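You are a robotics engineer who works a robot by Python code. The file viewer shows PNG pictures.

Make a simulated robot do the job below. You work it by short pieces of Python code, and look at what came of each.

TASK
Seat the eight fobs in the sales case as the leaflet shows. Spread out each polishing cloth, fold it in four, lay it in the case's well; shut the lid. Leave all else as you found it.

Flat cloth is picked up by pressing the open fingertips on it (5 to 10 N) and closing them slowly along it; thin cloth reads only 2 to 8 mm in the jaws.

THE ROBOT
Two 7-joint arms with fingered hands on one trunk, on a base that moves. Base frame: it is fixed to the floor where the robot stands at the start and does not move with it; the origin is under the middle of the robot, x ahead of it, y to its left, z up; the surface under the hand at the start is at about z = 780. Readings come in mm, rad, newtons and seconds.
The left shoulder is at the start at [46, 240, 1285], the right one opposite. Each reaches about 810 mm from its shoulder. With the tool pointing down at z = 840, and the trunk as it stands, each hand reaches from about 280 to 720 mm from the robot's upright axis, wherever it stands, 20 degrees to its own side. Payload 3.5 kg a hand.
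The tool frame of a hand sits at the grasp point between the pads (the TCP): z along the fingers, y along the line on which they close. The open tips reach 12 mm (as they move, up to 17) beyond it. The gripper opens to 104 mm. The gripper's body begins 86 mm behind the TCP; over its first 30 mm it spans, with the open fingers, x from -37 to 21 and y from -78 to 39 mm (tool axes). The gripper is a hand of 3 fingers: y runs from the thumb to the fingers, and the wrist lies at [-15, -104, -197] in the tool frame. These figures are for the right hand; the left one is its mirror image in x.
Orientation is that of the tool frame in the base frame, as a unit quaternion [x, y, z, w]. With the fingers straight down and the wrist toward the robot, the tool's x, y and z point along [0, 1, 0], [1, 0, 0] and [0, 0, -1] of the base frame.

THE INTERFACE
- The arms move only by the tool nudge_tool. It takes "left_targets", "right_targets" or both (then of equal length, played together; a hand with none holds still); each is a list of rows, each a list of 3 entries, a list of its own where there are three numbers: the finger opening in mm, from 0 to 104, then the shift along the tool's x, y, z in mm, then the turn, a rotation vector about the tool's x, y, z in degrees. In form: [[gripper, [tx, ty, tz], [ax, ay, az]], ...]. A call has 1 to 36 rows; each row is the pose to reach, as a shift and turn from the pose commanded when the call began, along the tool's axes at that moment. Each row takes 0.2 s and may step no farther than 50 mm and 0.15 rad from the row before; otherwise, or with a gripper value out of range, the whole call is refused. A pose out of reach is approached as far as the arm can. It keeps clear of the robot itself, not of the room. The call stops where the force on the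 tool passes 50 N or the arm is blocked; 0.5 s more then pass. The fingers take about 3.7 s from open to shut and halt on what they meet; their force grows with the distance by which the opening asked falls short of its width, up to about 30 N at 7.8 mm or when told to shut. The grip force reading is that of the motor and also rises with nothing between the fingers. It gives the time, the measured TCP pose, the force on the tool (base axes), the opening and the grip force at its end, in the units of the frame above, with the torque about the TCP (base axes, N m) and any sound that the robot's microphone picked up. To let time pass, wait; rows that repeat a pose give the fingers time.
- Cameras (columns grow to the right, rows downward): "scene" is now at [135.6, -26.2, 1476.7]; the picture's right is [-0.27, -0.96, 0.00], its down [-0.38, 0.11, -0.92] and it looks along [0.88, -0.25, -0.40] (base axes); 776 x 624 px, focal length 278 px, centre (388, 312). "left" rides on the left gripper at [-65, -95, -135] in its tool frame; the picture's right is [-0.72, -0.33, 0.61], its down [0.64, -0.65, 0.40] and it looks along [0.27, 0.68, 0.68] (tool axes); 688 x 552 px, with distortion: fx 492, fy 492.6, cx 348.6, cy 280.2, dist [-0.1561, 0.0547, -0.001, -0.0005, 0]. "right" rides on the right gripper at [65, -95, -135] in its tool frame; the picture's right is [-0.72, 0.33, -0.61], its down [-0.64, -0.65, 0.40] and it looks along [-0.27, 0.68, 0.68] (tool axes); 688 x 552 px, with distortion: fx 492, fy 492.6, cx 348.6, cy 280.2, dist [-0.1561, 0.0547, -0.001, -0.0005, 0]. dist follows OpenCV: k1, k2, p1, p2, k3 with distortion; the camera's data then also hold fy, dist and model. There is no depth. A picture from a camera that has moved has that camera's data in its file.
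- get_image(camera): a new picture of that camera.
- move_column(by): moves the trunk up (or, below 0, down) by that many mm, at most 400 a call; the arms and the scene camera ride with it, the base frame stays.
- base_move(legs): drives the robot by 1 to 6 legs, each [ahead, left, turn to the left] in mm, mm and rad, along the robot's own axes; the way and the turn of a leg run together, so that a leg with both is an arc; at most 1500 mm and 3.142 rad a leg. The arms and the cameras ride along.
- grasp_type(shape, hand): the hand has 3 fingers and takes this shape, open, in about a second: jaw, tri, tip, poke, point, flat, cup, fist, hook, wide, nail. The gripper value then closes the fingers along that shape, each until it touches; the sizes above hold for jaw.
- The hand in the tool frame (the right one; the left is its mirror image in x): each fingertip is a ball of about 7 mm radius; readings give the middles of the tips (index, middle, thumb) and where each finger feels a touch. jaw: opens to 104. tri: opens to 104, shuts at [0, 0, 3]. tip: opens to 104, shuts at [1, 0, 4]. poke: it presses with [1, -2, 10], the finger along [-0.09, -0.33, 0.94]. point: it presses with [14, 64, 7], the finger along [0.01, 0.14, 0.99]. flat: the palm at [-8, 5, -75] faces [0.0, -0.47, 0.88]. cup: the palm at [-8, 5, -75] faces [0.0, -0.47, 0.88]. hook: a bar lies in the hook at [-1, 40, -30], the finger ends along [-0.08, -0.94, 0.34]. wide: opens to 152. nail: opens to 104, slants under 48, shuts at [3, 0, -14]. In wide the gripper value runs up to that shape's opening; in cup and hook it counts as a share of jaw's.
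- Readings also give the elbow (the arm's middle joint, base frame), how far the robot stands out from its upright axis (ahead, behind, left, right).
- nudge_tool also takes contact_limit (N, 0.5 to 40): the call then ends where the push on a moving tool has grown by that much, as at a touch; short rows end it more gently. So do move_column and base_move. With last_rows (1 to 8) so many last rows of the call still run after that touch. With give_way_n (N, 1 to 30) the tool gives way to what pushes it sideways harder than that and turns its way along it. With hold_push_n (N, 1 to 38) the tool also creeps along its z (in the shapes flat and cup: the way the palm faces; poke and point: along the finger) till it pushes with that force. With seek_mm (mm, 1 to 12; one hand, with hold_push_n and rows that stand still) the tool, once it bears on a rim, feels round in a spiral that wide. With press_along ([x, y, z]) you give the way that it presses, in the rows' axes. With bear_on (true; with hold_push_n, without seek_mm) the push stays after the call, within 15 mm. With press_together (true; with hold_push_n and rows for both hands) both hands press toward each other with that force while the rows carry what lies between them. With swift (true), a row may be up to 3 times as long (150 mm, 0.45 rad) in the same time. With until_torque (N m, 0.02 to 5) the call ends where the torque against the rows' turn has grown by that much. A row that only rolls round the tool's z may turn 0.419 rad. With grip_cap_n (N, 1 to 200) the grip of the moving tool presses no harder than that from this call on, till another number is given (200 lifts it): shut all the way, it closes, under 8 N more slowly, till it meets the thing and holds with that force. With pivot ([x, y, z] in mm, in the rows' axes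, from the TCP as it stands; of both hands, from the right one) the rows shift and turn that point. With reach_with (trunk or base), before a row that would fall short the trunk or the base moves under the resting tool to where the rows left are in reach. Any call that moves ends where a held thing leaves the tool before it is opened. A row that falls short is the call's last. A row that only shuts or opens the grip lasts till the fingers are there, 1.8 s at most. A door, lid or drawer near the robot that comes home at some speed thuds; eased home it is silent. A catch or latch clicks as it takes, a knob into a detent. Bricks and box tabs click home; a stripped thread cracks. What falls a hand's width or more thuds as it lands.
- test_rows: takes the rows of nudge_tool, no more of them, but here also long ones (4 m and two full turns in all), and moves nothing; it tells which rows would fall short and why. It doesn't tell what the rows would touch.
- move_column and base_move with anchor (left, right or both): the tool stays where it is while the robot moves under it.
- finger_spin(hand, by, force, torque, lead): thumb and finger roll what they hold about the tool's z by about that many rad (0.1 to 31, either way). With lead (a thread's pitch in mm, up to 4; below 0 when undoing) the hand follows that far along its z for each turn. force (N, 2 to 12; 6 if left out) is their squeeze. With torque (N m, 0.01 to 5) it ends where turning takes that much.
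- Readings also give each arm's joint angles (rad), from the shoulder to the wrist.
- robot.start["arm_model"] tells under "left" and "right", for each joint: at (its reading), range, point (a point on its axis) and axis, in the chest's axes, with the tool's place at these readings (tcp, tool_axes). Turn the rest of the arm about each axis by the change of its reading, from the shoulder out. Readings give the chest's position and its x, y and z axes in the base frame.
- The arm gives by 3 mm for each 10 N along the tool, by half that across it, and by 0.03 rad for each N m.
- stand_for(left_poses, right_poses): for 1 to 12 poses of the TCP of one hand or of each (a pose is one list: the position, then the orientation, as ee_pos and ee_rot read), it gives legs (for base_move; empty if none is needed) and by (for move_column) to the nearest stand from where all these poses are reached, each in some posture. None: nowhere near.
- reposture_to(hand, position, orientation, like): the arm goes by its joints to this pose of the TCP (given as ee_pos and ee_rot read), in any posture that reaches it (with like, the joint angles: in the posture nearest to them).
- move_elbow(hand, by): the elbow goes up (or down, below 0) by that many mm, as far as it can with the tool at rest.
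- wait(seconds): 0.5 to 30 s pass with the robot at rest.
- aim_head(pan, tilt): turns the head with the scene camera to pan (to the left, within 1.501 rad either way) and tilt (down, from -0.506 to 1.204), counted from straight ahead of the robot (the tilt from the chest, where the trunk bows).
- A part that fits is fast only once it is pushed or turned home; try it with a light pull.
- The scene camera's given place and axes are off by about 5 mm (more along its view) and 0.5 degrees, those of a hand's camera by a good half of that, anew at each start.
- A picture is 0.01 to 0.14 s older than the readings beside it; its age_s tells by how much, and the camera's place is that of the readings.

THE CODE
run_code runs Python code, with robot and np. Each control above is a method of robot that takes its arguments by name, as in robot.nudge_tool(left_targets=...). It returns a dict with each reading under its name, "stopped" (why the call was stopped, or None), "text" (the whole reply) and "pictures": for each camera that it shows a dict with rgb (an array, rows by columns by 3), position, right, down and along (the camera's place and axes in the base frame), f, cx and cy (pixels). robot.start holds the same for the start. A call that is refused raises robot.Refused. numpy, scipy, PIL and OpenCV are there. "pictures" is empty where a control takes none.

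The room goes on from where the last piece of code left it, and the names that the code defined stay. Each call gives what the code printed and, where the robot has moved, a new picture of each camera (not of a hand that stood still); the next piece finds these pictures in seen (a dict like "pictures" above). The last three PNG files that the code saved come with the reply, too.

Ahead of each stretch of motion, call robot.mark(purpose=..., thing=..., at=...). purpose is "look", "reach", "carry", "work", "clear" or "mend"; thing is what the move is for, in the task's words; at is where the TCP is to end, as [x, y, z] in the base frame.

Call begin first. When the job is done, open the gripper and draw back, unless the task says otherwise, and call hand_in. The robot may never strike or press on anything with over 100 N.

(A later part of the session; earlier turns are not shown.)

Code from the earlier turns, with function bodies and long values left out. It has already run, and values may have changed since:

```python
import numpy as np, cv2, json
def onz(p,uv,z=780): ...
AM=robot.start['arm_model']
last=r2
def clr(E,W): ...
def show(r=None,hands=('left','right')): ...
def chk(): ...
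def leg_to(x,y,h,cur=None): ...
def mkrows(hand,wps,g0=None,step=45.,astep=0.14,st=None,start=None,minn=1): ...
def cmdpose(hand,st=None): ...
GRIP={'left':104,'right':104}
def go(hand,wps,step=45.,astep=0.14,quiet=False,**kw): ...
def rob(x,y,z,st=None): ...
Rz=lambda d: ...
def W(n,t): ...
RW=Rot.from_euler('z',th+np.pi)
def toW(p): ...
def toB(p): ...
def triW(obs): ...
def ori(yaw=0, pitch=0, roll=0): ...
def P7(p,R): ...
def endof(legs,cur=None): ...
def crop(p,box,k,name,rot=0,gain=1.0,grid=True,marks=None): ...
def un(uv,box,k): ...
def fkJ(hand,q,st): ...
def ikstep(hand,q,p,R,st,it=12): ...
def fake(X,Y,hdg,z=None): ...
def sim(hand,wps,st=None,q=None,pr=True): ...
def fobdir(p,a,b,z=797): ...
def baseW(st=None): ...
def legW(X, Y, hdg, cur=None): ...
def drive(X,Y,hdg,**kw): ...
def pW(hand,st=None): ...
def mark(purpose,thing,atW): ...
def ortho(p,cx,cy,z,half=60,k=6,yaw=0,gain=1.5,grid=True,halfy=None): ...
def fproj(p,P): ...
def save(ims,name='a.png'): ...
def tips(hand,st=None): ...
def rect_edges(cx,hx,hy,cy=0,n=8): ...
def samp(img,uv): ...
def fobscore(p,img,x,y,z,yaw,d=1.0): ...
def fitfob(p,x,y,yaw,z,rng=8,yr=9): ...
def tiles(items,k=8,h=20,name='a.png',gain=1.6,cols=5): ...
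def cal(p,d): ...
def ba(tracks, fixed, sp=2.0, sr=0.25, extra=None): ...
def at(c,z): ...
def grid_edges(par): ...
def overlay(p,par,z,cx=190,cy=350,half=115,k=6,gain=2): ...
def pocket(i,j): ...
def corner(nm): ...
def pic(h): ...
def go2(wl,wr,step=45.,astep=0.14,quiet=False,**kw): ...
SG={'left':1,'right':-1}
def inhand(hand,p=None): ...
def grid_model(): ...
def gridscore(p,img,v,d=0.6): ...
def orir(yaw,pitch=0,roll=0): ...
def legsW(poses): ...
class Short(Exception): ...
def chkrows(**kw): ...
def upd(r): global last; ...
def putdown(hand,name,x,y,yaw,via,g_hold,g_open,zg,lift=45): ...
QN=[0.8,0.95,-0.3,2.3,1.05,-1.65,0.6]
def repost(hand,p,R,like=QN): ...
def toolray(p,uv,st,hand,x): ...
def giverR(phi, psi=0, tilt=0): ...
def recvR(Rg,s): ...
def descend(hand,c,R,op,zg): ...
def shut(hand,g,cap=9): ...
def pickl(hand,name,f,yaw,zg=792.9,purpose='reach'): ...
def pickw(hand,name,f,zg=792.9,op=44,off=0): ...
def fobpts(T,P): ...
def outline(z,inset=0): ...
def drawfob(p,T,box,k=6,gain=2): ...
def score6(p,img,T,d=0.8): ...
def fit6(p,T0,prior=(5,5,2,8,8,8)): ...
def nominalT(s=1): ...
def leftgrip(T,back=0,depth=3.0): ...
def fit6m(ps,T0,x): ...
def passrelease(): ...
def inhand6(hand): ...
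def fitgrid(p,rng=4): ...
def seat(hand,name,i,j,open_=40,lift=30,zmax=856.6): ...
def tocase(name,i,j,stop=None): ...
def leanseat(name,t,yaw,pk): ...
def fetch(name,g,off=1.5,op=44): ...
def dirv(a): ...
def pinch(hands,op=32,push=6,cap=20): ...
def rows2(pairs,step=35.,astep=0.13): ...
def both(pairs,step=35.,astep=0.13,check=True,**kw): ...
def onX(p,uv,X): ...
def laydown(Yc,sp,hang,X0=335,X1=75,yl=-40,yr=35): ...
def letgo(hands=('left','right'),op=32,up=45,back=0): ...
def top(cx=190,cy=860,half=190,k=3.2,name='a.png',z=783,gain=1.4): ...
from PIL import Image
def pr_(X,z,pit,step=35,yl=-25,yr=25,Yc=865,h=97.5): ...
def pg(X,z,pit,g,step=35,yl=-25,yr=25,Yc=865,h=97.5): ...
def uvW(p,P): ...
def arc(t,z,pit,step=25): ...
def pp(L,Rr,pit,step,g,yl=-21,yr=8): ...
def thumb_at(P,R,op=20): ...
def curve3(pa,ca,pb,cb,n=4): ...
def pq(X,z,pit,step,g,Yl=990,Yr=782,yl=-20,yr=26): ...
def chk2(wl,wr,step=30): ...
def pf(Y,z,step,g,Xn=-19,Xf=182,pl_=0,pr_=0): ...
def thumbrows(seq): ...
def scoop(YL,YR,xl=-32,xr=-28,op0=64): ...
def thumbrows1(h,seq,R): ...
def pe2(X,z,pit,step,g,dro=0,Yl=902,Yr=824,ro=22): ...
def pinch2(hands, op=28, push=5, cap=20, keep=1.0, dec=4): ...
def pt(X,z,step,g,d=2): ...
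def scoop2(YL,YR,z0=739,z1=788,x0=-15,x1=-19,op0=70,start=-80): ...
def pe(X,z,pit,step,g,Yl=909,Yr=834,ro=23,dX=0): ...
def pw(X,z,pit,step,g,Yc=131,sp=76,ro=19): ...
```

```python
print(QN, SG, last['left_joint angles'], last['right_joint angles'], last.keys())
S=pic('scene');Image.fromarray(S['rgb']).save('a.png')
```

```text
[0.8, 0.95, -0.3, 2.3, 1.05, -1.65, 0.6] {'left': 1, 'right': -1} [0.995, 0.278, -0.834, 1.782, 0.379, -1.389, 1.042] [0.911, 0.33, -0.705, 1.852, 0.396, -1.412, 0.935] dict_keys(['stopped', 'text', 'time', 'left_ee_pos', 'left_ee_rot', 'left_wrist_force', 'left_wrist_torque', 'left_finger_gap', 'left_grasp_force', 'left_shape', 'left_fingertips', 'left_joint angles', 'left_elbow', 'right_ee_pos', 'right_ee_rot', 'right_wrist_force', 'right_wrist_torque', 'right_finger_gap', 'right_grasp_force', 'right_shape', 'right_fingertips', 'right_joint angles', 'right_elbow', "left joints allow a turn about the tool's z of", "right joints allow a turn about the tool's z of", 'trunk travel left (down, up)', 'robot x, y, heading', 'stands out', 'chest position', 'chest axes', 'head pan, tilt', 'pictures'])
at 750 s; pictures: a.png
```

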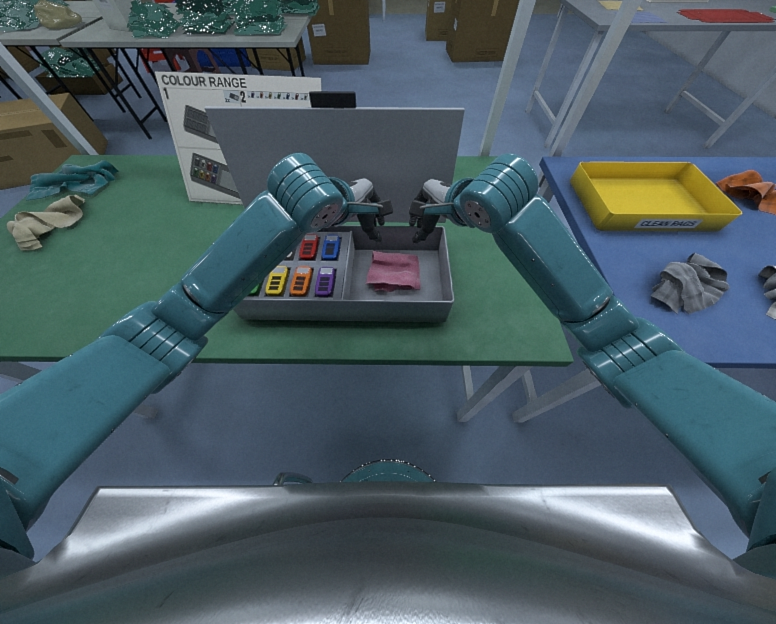

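```python
mark('reach','cream polishing cloth',[350,1060,935])
upd(robot.base_move(legs=legsW([(-384,620,0),(-250,1040,0)])));show(hands=[]);print(baseW(),pW('left'),pW('right'))
S=pic('scene');Image.fromarray(S['rgb']).save('a.png')
```

```text
t 755.7 stopped None | base [1615.6, -598.3, -2.861] chest [1561.3, -613.7, 1167.5]
[-249.2 1027.7   -0.2] [ 333.1 1041.5  934.2   -0.6    7.9  -19. ] [331.6 965.  934.2  -0.5   8.   18.7]
at 756 s; pictures: scene, right, left, a.png
```

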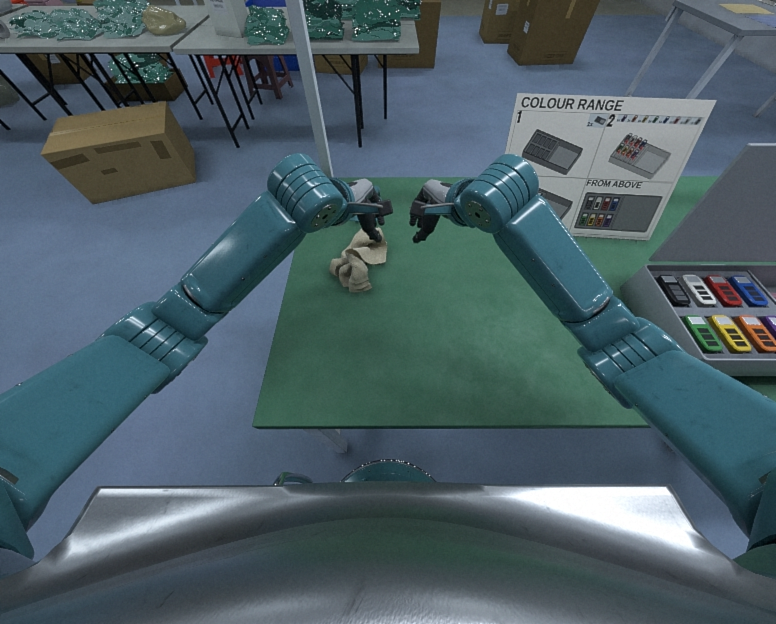

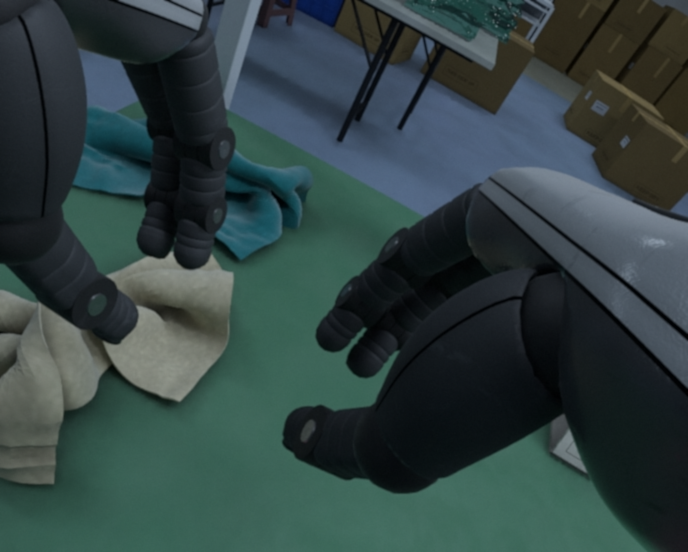

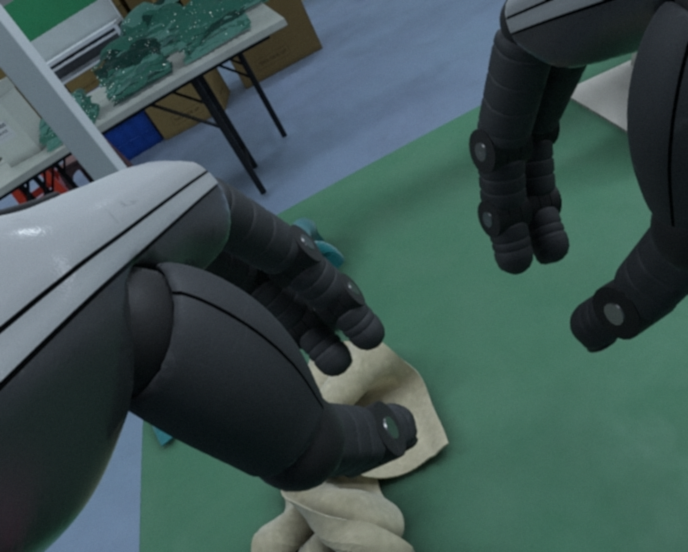

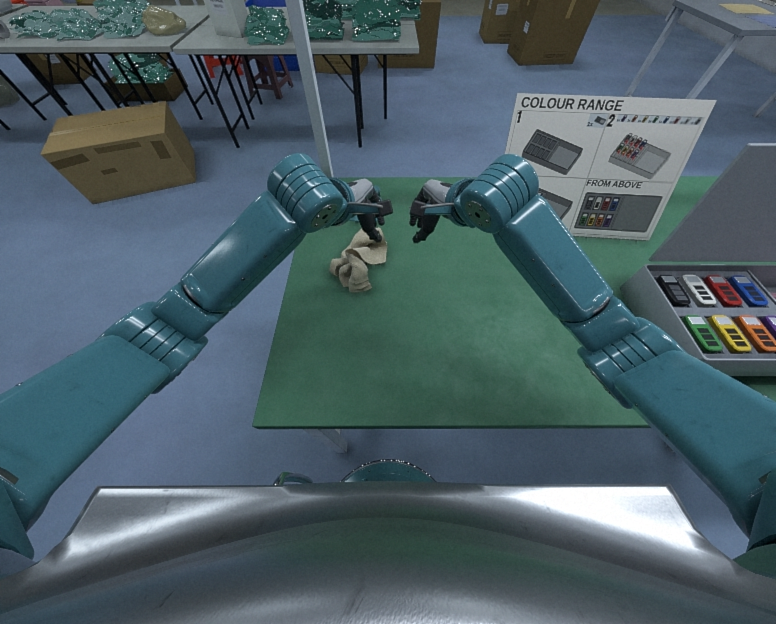

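```python
S=pic('scene');L=pic('left');Rr=pic('right')
crop(S,(315,215,405,305),10,'a.png',gain=1.3)
crop(Rr,(0,220,280,510),3,'b.png',gain=1.6)
crop(L,(230,320,480,552),4,'c.png',gain=1.6)
print(triW([(Rr,(180,401)),(L,(448,445))]), triW([(S,(386,262)),(L,(448,445))]))
```

```text
(array([ 382.3, 1029. ,  780.7]), [1.0, 1.0]) (array([ 372.7, 1027.3,  795.7]), [1.6, 1.6])
at 756 s; pictures: a.png, b.png, c.png
```

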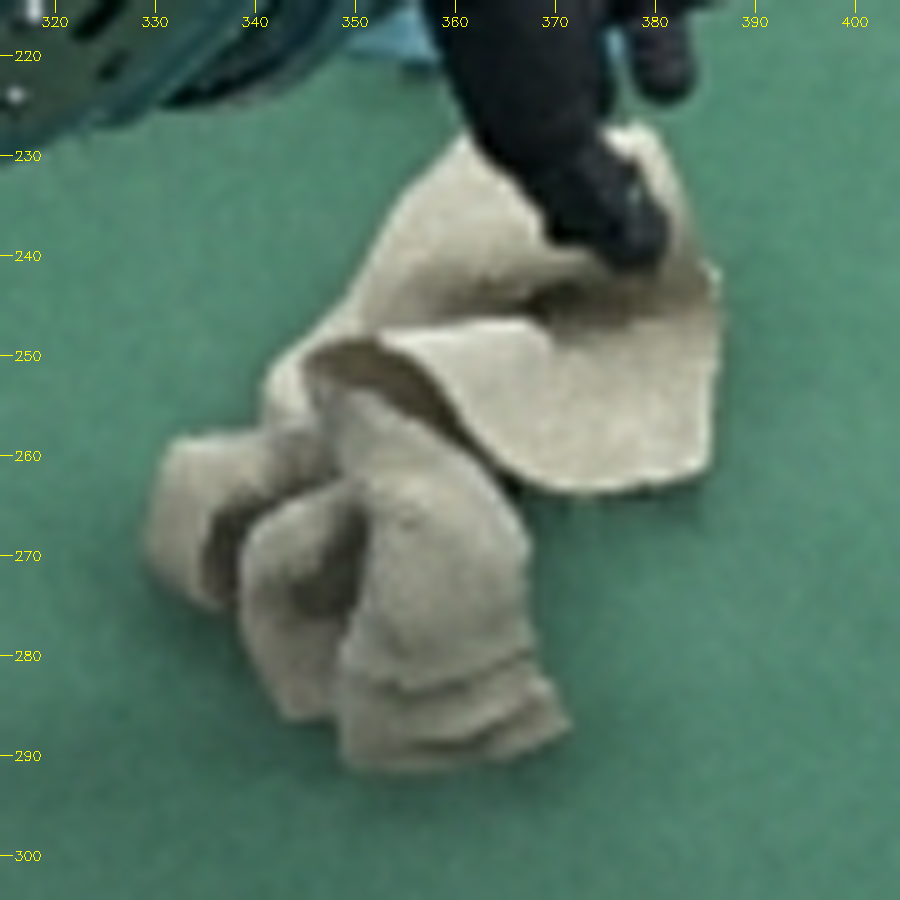

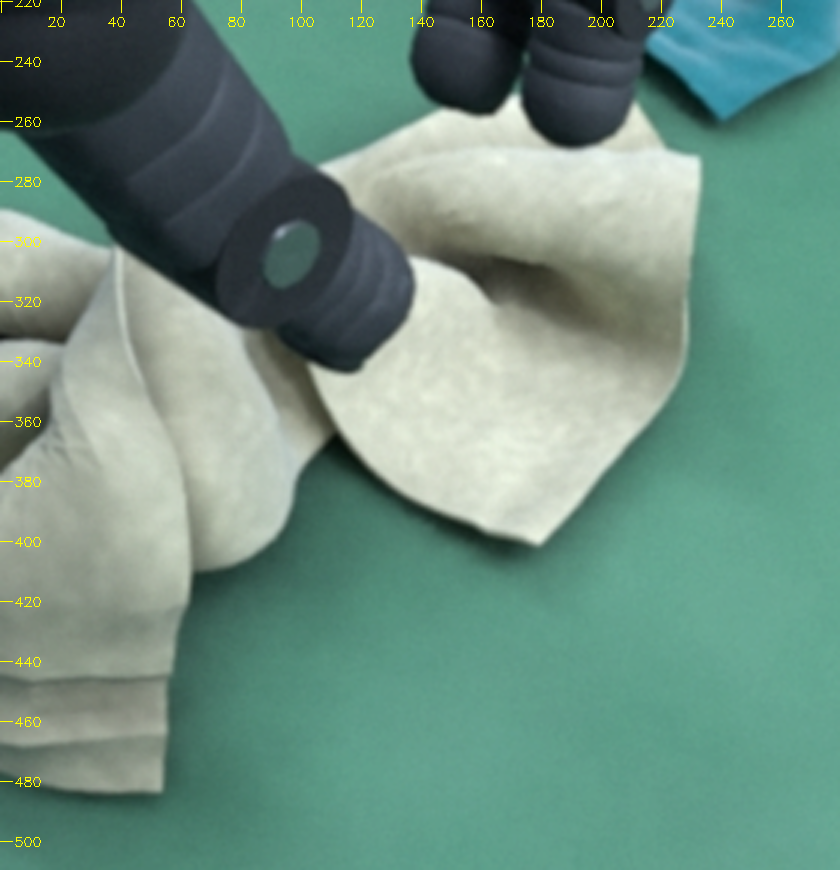

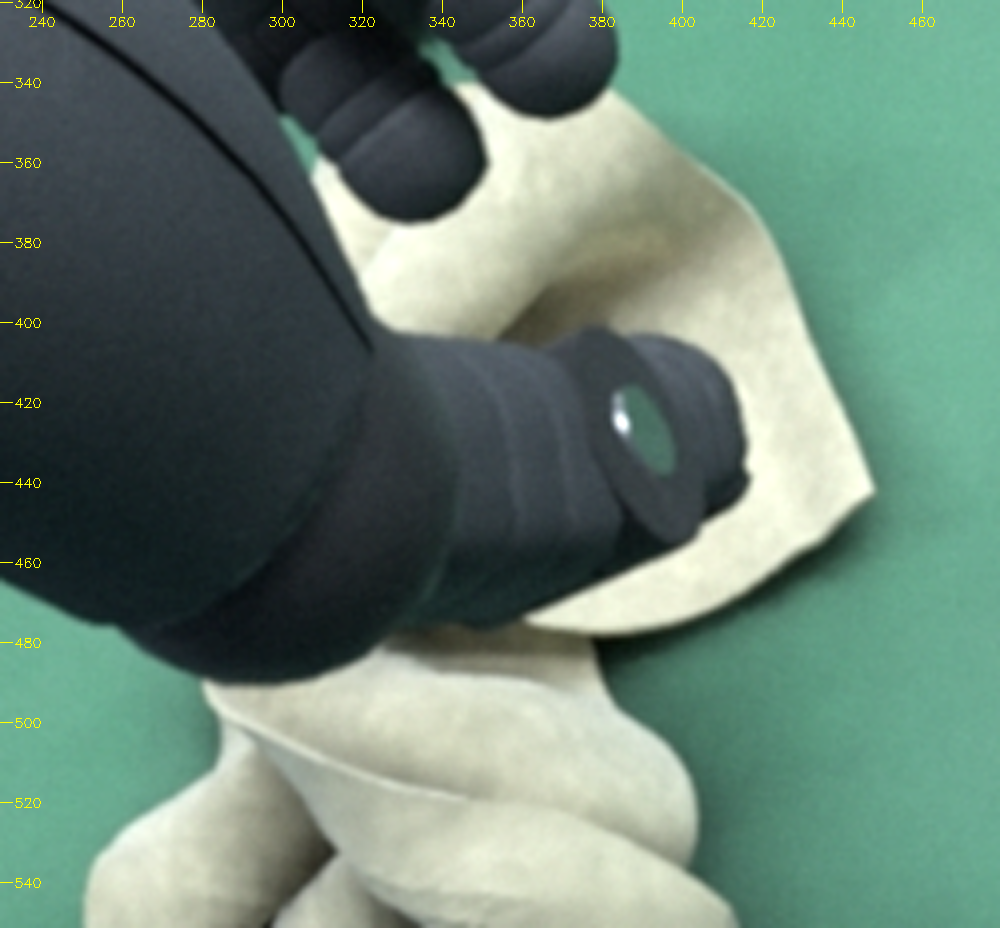

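```python
print('B',triW([(Rr,(53.5,483)),(S,(371,287))]), toW(onz(Rr,(53.5,483),783)), toW(onz(S,(371,287),783)))
print('A',toW(onz(Rr,(180,401),783)), toW(onz(S,(385.3,261),783)),toW(onz(L,(448,442),783)))
print('loop',triW([(Rr,(39,302)),(L,(281,491))]),triW([(S,(345,251)),(L,(281,491))]))
save([ortho(S,400,1090,785,140,3.2,gain=1.3),ortho(Rr,400,1090,785,140,3.2,gain=1.6)],'a.png')
save(ortho(L,400,1090,785,140,3.2,gain=1.6),'b.png')
```

```text
B (array([ 300.8, 1060.1,  787.5]), [1.3, 1.3]) [ 301.5 1060.1  783. ] [ 305.1 1061.6  783. ]
A [ 382.2 1028.6  783. ] [ 387.7 1027.5  783. ] [ 381.7 1028.2  783. ]
loop (array([ 374.7, 1125.5,  823.4]), [4.6, 4.6]) (array([ 371.9, 1122. ,  835.3]), [0.5, 0.5])
at 756 s; pictures: a.png, b.png
```

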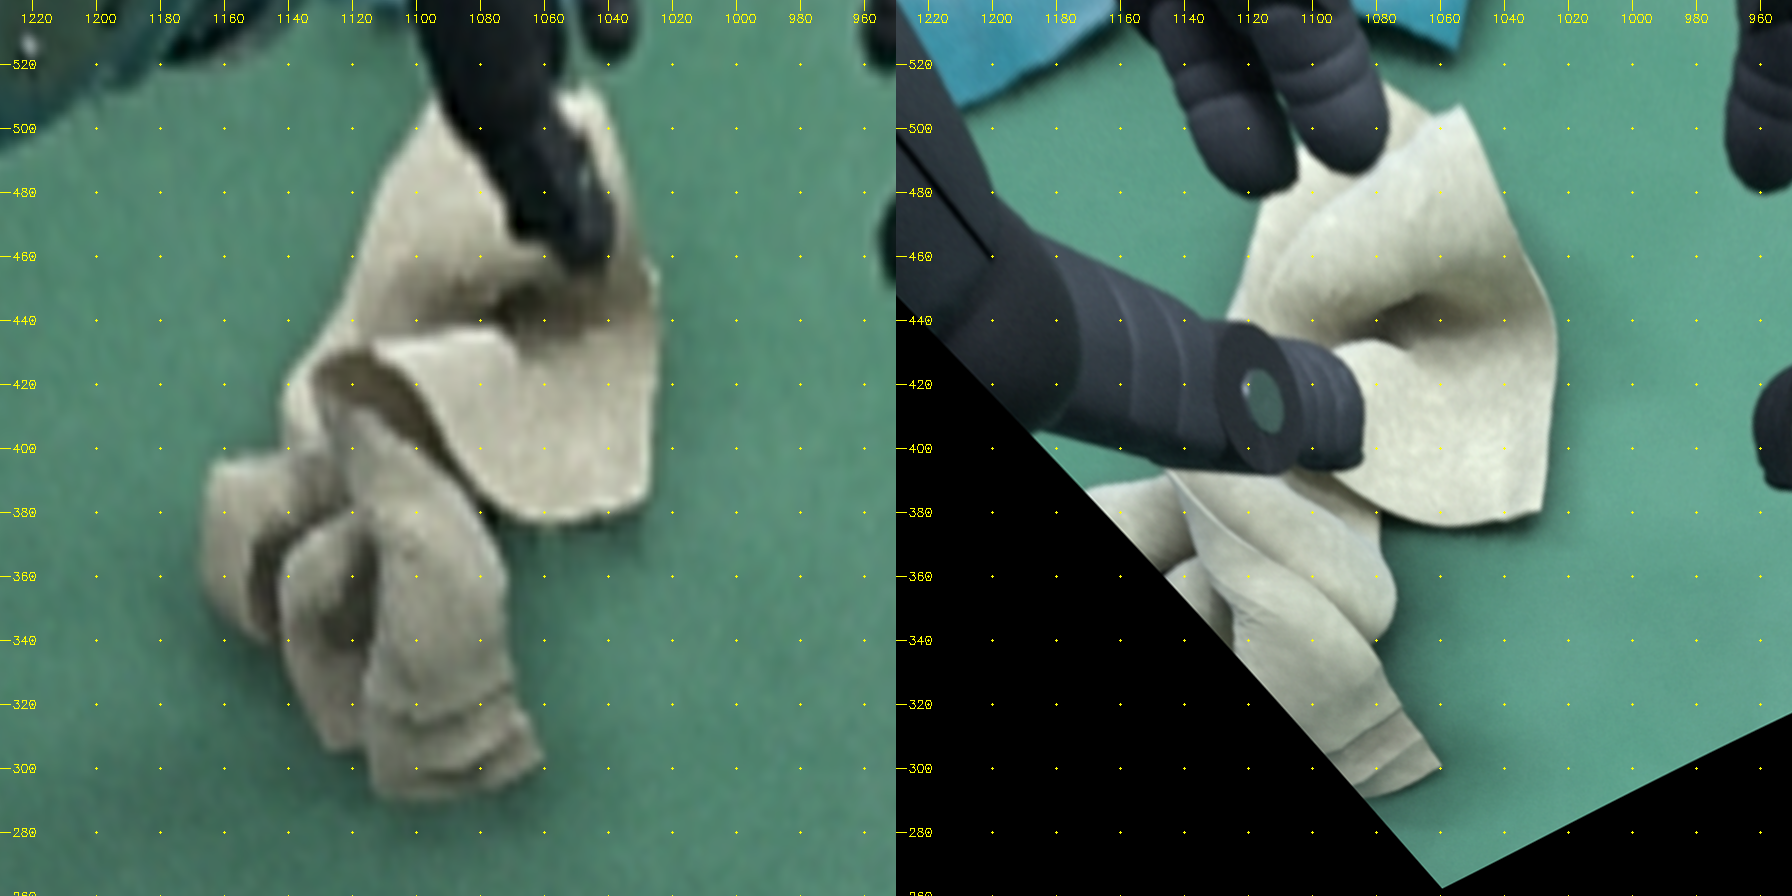

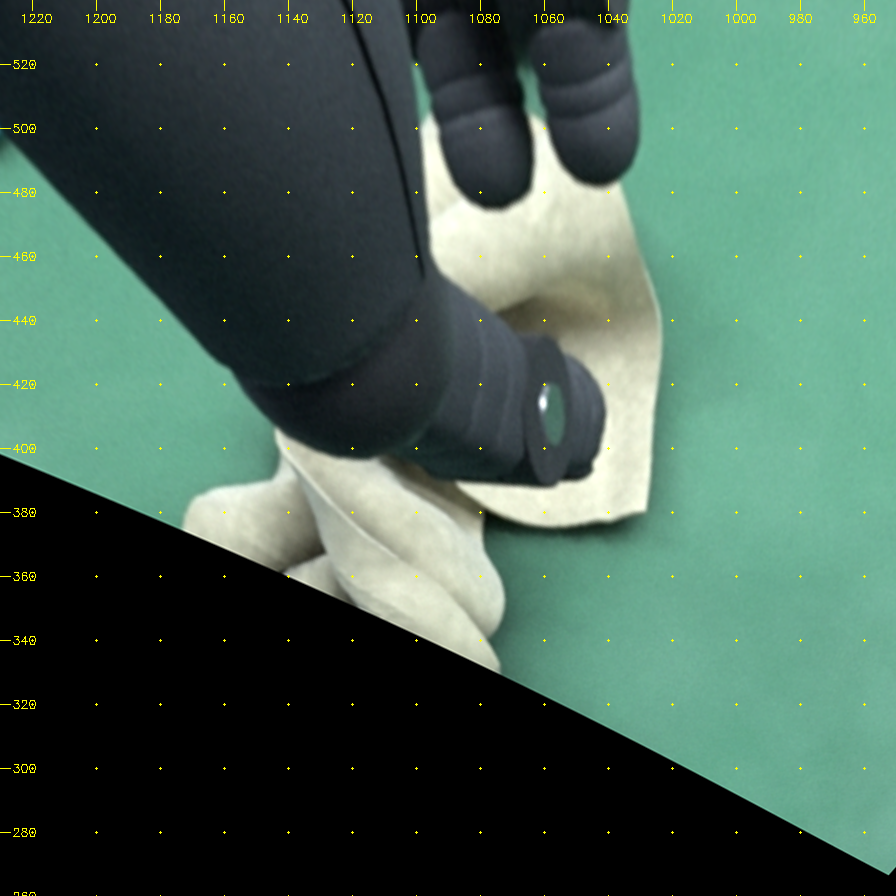

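```python
for yw in (35,45,55):
    prs=[(np.array([322,1075,900.]),ori(yw*0.6,4,-6),np.array([370,900,915.]),ori(15,8,8),40,22),(np.array([317,1088,845.]),ori(yw,0),np.array([385,890,890.]),ori(28,8),30,22),(np.array([317,1088,795.]),ori(yw,0),np.array([385,890,890.]),ori(28,8),30,22)]
    r=rows2(prs);print(yw,chkrows(left_targets=r['left'],right_targets=r['right']))
    sim('left',[(toB(p[0]),p[1]) for p in prs])
print(AM['left']['range'])
```

```text
35 ['every row is in reach']
  tcp [ 322. 1075.  900.] q [1.03, 0.16, -0.94, 1.68, 0.13, -1.78, 1.28] E [  69. 1290.  982.] W [ 199. 1066. 1087.] err 0 0.00
  tcp [ 317. 1088.  845.] q [1.0, 0.06, -0.96, 1.46, 0.05, -1.86, 1.42] E [  64. 1261.  975.] W [ 223. 1040. 1042.] err 0 0.00
  tcp [ 317. 1088.  795.] q [0.94, 0.06, -0.99, 1.36, 0.02, -1.74, 1.46] E [  52. 1260.  960.] W [ 223. 1040.  992.] err 0 0.00
45 ['every row is in reach']
  tcp [ 322. 1075.  900.] q [1.03, 0.11, -0.94, 1.65, 0.08, -1.84, 1.35] E [  70. 1278.  982.] W [ 201. 1053. 1087.] err 0 0.00
  tcp [ 317. 1088.  845.] q [1.01, -0.01, -0.93, 1.36, -0.0, -1.93, 1.53] E [  66. 1240.  978.] W [ 233. 1025. 1042.] err 0 0.00
  tcp [ 317. 1088.  795.] q [0.95, -0.01, -0.97, 1.27, -0.03, -1.81, 1.58] E [  54. 1238.  964.] W [ 233. 1025.  992.] err 0 0.00
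55 ['every row is in reach']
  tcp [ 322. 1075.  900.] q [1.04, 0.07, -0.94, 1.6, 0.03, -1.9, 1.42] E [  72. 1265.  984.] W [ 204. 1041. 1087.] err 0 0.00
  tcp [ 317. 1088.  845.] q [0.93, -0.17, -0.71, 1.25, -0.3, -1.97, 1.49] E [  48. 1196.  969.] W [ 245. 1011. 1042.] err 0 0.00
  tcp [ 317. 1088.  795.] q [0.88, -0.17, -0.73, 1.15, -0.31, -1.84, 1.56] E [  37. 1196.  957.] W [ 245. 1011.  992.] err 0 0.00
[[-1.15192, 2.96706], [-0.40143, 2.56563], [-2.56563, 2.56563], [0.03491, 2.51327], [-2.86234, 2.86234], [-2.00713, 2.00713], [-3.00197, 3.00197]]
at 756 s; pictures: scene
```

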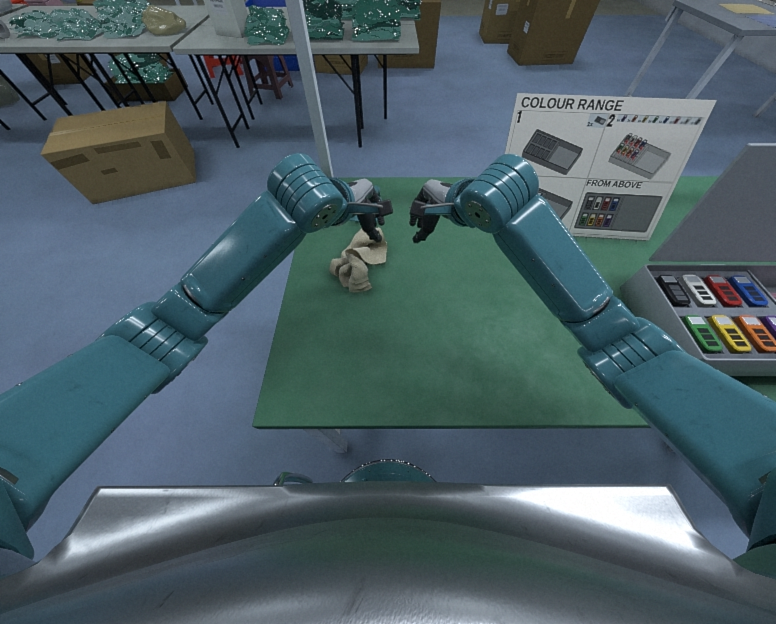

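```python
mark('reach','corner of the cream cloth',[315,1086,795])
both([(np.array([320,1072,900.]),ori(27,4,-6),np.array([370,900,915.]),ori(15,8,8),40,22),(np.array([314,1085,838.]),ori(45,0),np.array([385,890,890.]),ori(28,8),30,22)])
L=pic('left');Rr=pic('right');S=pic('scene')
save([ortho(L,330,1090,787,70,6,gain=1.6),ortho(Rr,330,1090,787,70,6,gain=1.6)],'a.png')
```

```text
left [ 313.1 1085.3  838.2   45.     0.1    0.1] gap 21.7 F [ 0.1 -0.6 -0.3] q [0.998, -0.014, -0.941, 1.36, -0.012, -1.93, 1.541]
right [385.3 889.6 890.6  28.2   8.   -0.1] gap 21.3 F [-0.6 -0.5  0.5] q [1.033, 0.473, -0.768, 1.513, 0.759, -1.115, 0.183]
at 758 s; pictures: scene, right, left, a.png
```

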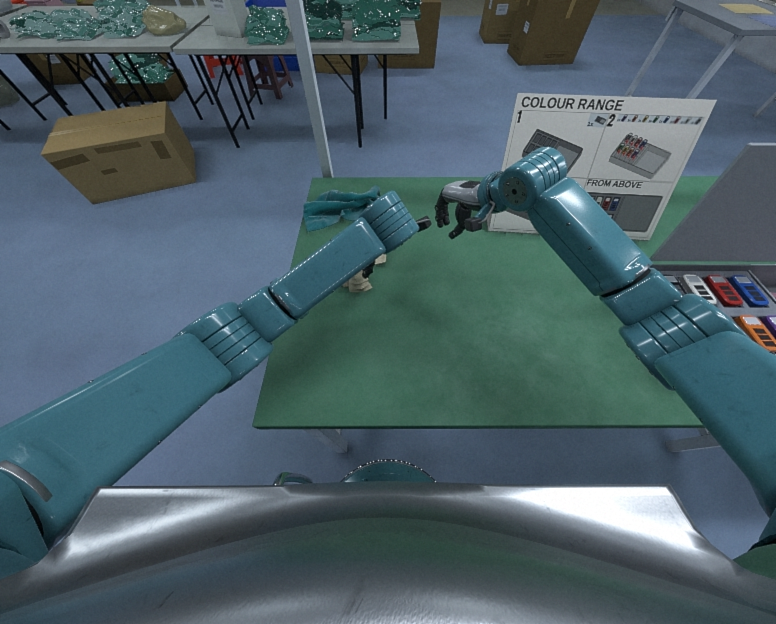

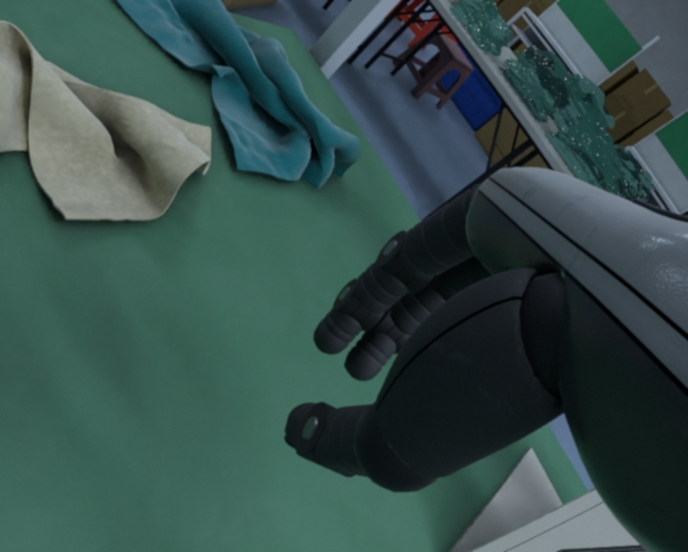

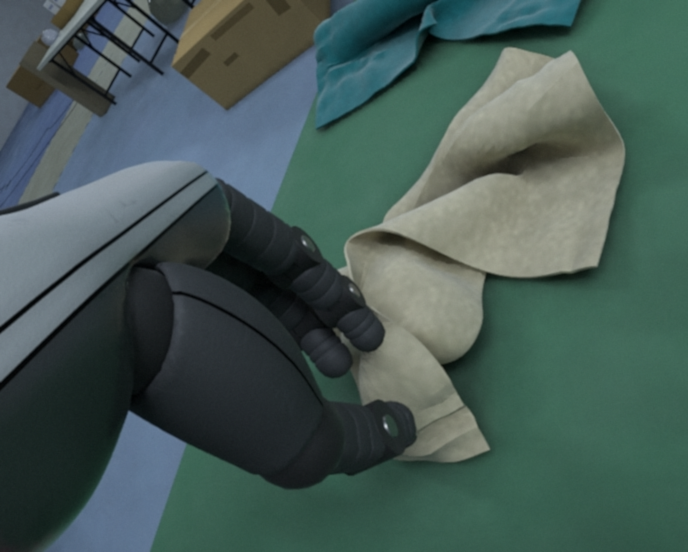

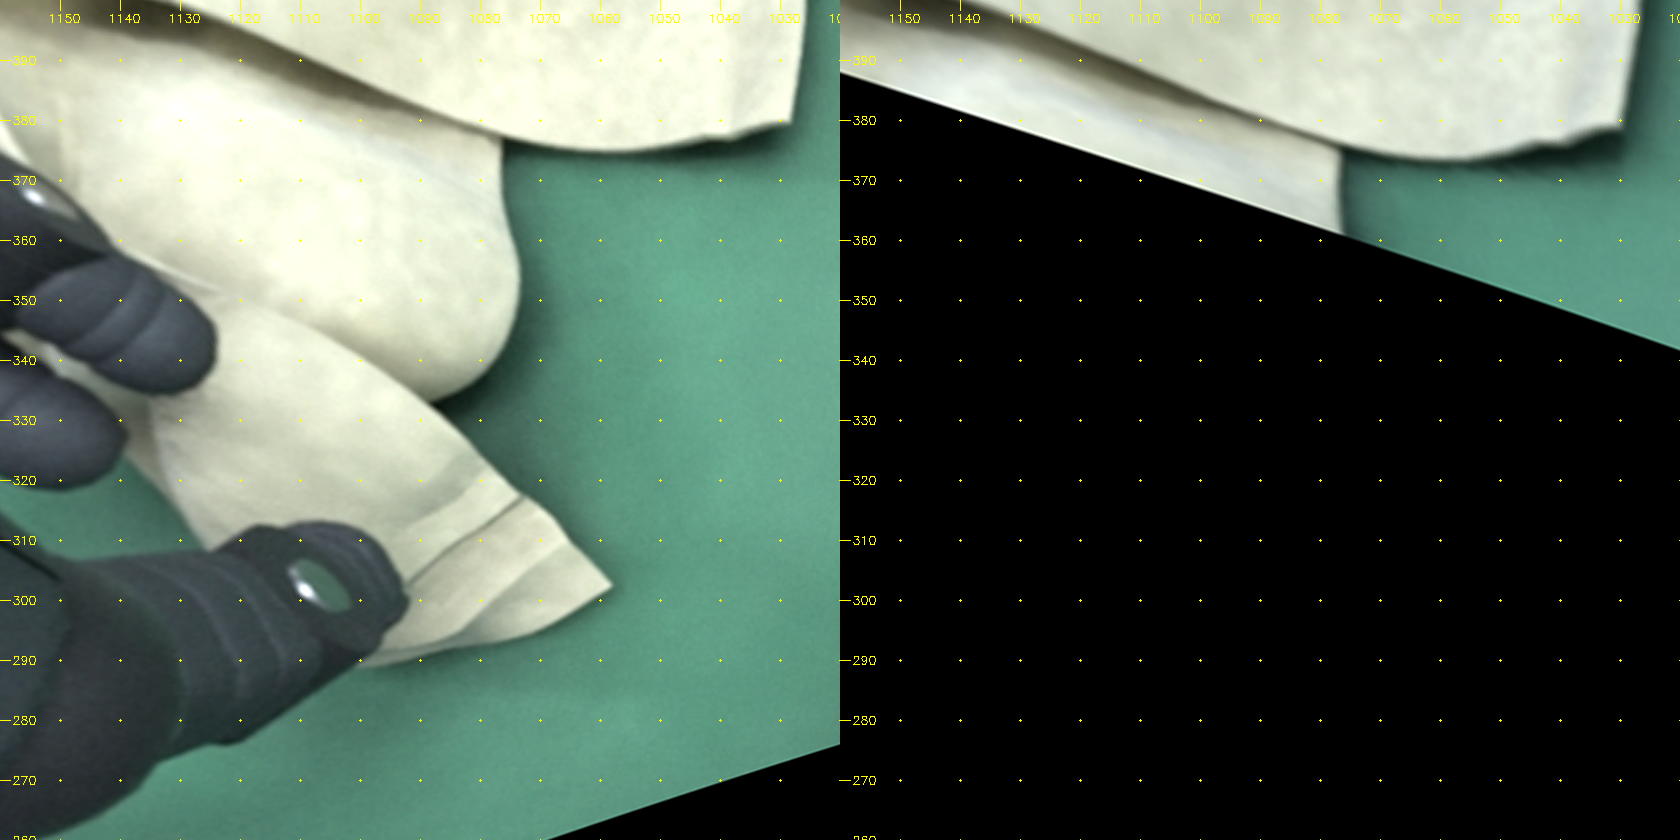

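```python
go('left',[(toB([313,1085,808]),ori(45,0),22,20),(toB([313,1085,797]),ori(45,0),22,8)],quiet=True)
print(pW('left'),last['left_wrist_force'])
pinch(['left'],op=22,push=7)
L=pic('left');crop(L,(260,200,520,460),3,'a.png',gain=1.6)
```

```text
[ 313.7 1083.7  796.8   45.    -0.     0. ] [0.0, -0.8, 1.2]
left [ 314.7 1083.1  794.    44.9    0.3   -0.3] gap 7.7 gf 20.4 F [1.3, -0.6, 7.5] None
[]
at 763 s; pictures: scene, left, a.png
```

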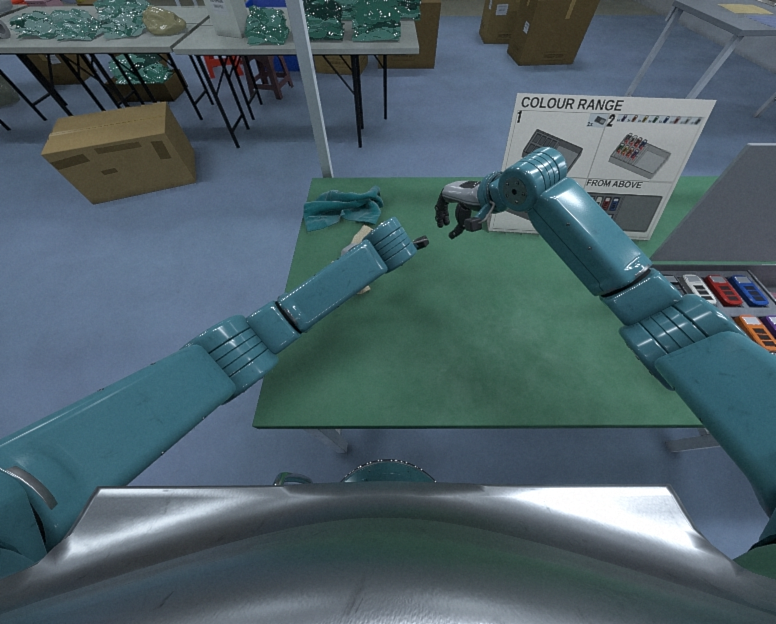

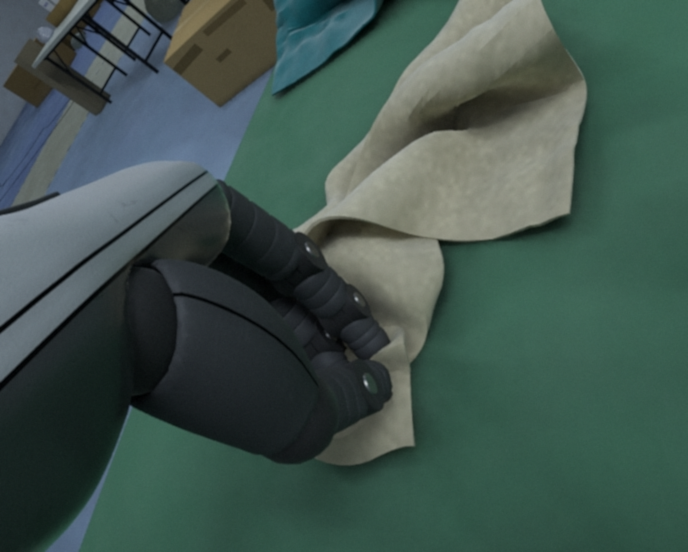

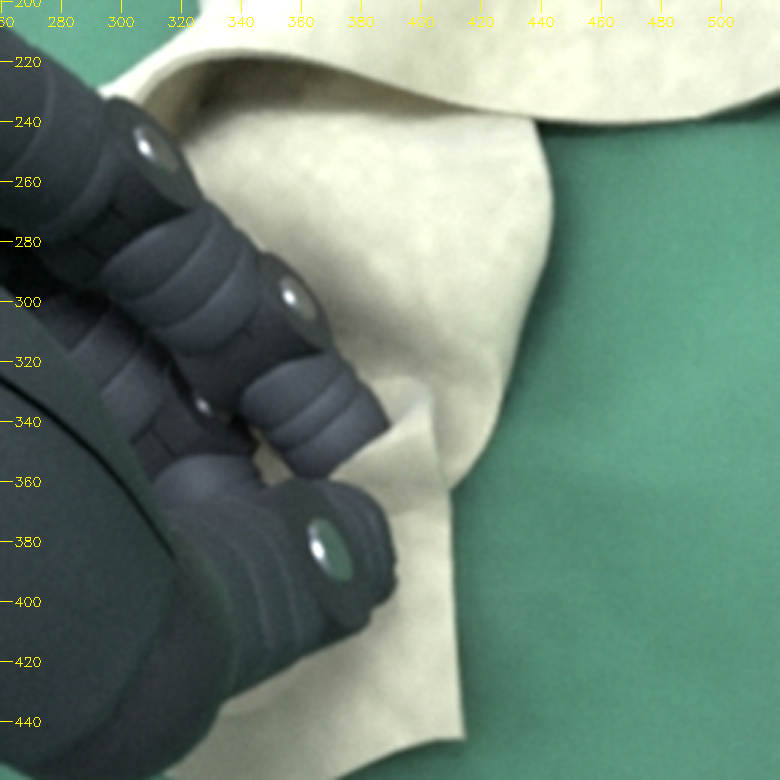

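```python
mark('work','cream cloth (spread out)',[258,1155,835])
GRIP['left']=0;GRIP['right']=22
def bothg(pairs,gl,gr,step=35.,astep=0.13,check=True,**kw):
    r=rows2(pairs,step,astep)
    for h,g in (('left',gl),('right',gr)):
        if g is not None:
            for row in r[h]: row[0]=float(g)
    if check:
        c=chkrows(left_targets=r['left'],right_targets=r['right'])
        if c!=['every row is in reach']: raise Short(str(c))
    upd(robot.nudge_tool(left_targets=r['left'],right_targets=r['right'],**kw))
    for h in SG: GRIP[h]=r[h][-1][0];print(h,pW(h),'gap',last[h+'_finger_gap'],'F',RW.inv().apply(last[h+'_wrist_force']),'q',last[h+'_joint angles'])
    if last['stopped']: print(last['stopped'])
A_=np.array
bothg([(A_([310,1086,818.]),ori(38,0),A_([386,895,888.]),ori(28,8),14),(A_([280,1120,835.]),ori(0,2,-3),A_([392,940,875.]),ori(28,6),25),(A_([258,1155,835.]),ori(-45,4,-6),A_([396,1025,852.]),ori(28,4),25)],0,24)
L=pic('left');Rr=pic('right');S=pic('scene')
save([ortho(Rr,390,1060,783,70,6,gain=1.6),ortho(S,390,1060,783,70,6,gain=1.3)],'a.png')
```

```text
left [ 257.1 1155.5  831.8  -44.9    3.9   -6.5] gap 4.2 F [ 0.8 -0.2 -0.6] q [0.894, 0.763, -0.946, 1.831, 1.066, -0.965, 0.091]
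right [ 395.7 1025.7  851.1   28.1    4.    -0.1] gap 23.1 F [ 0.  -1.   0.4] q [1.119, 0.086, -0.894, 1.152, 0.553, -1.082, 0.293]
at 766 s; pictures: scene, right, left, a.png
```

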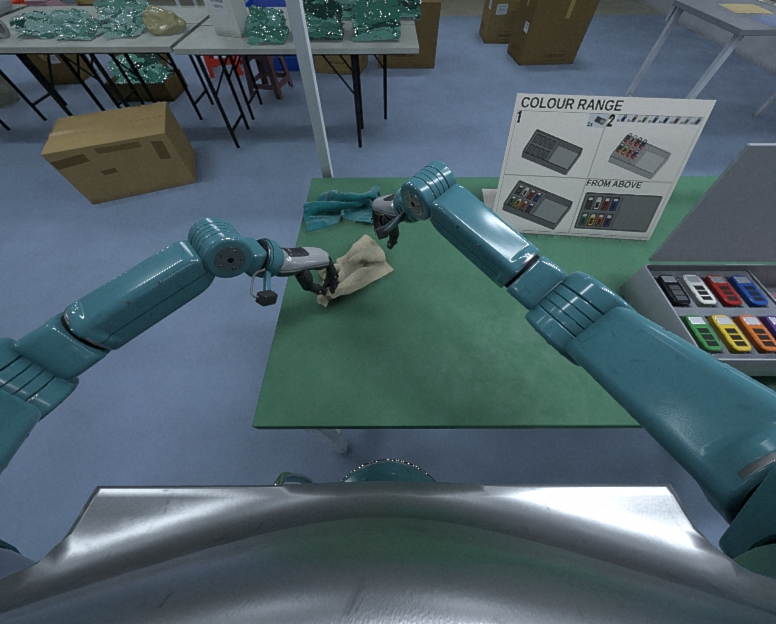

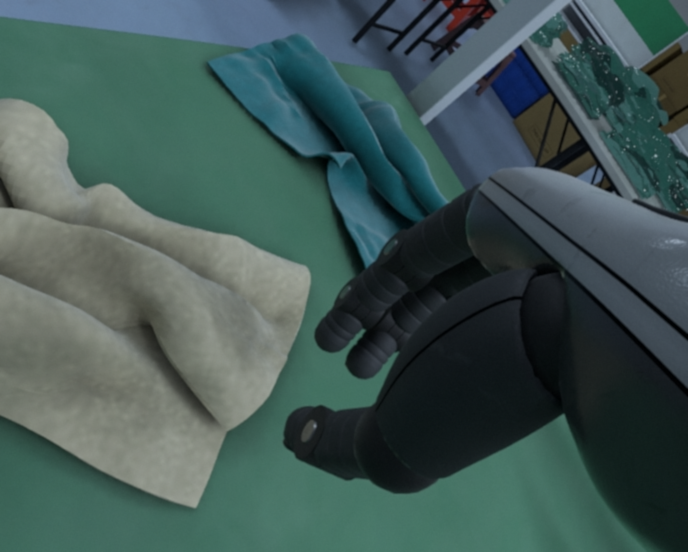

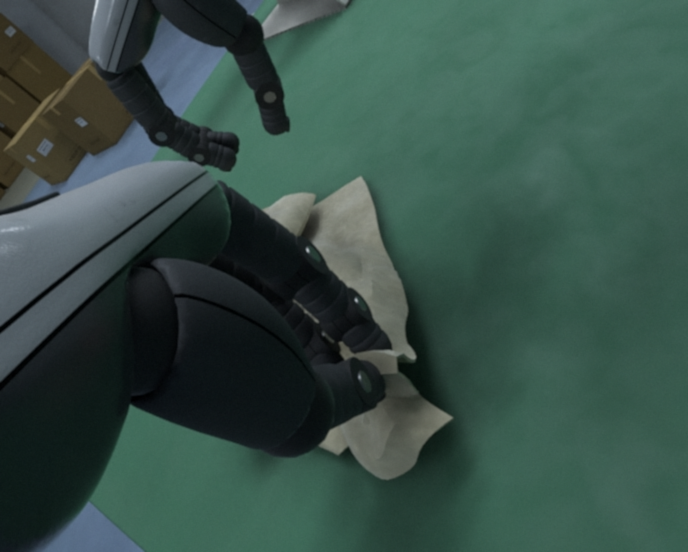

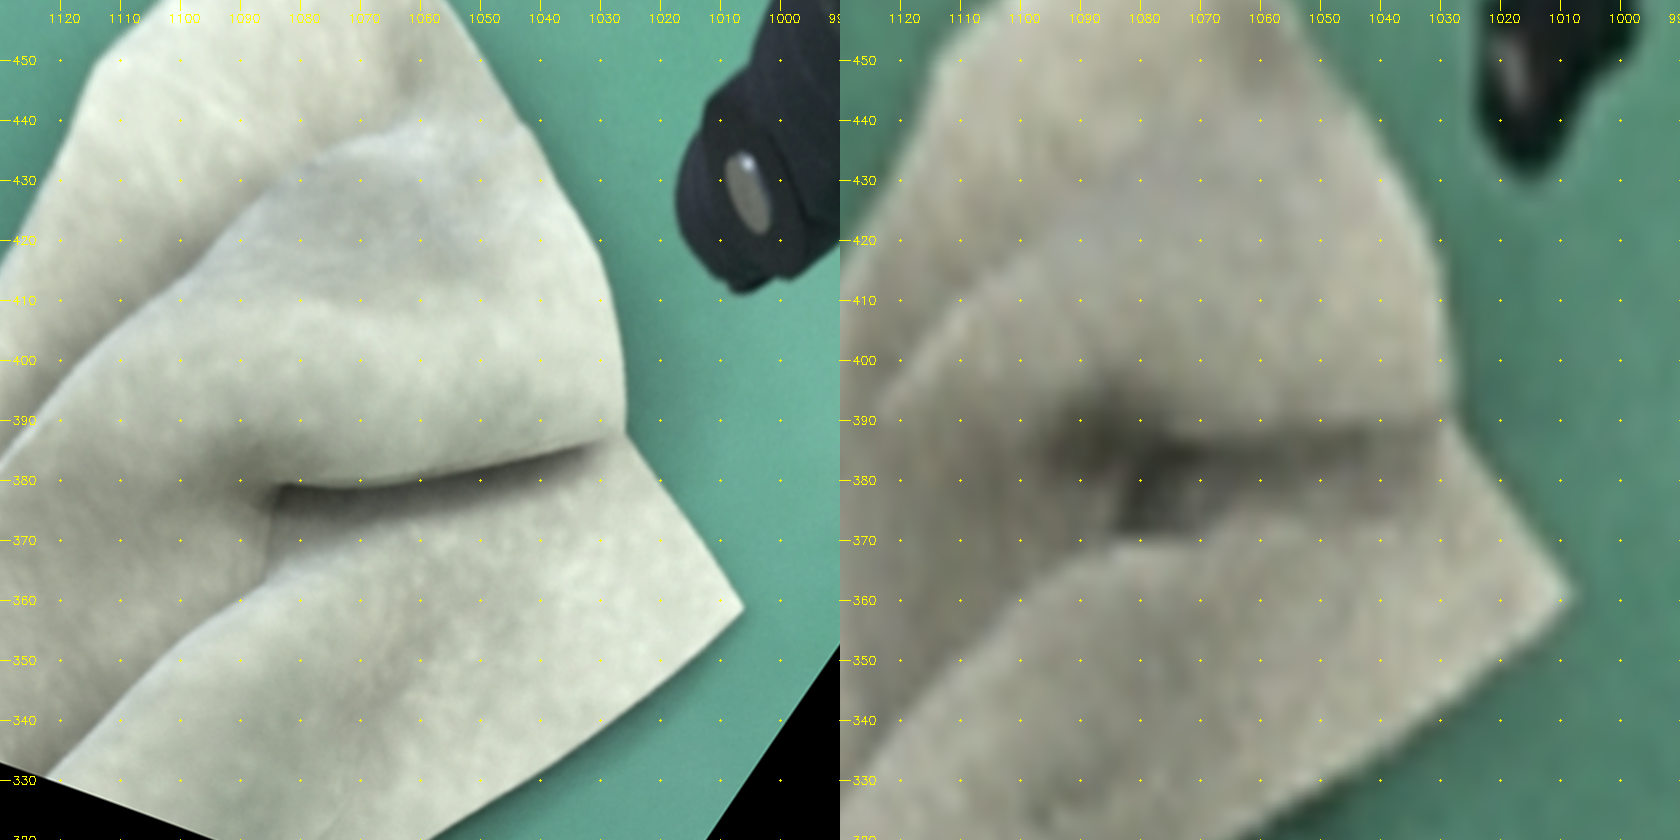

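```python
mark('reach','second corner of the cream cloth',[359,1033,795])
w=[(toB([366,1030,825]),ori(66,0),22,20),(toB([359,1033,806]),ori(76,0),22,14),(toB([359,1033,796]),ori(76,0),22,6)]
print(chkrows(right_targets=mkrows('right',w)))
go('right',w,quiet=True);print(pW('right'),last['right_wrist_force'],last['right_joint angles'])
Rr=pic('right');crop(Rr,(200,260,440,500),3,'a.png',gain=1.6)
pinch(['right'],op=22,push=7)
Rr=pic('right');crop(Rr,(200,260,440,500),3,'b.png',gain=1.6)
```

```text
['every row is in reach']
[ 359.3 1033.4  796.1   75.8    0.2   -0. ] [0.3, 0.7, 0.8] [1.203, -0.023, -0.852, 0.653, 1.222, -1.108, -0.972]
right [ 359.2 1034.4  791.5   75.8    0.5   -0. ] gap 4.5 gf 20.3 F [1.9, 0.7, 8.7] None
[]
at 772 s; pictures: scene, right, a.png, b.png
```

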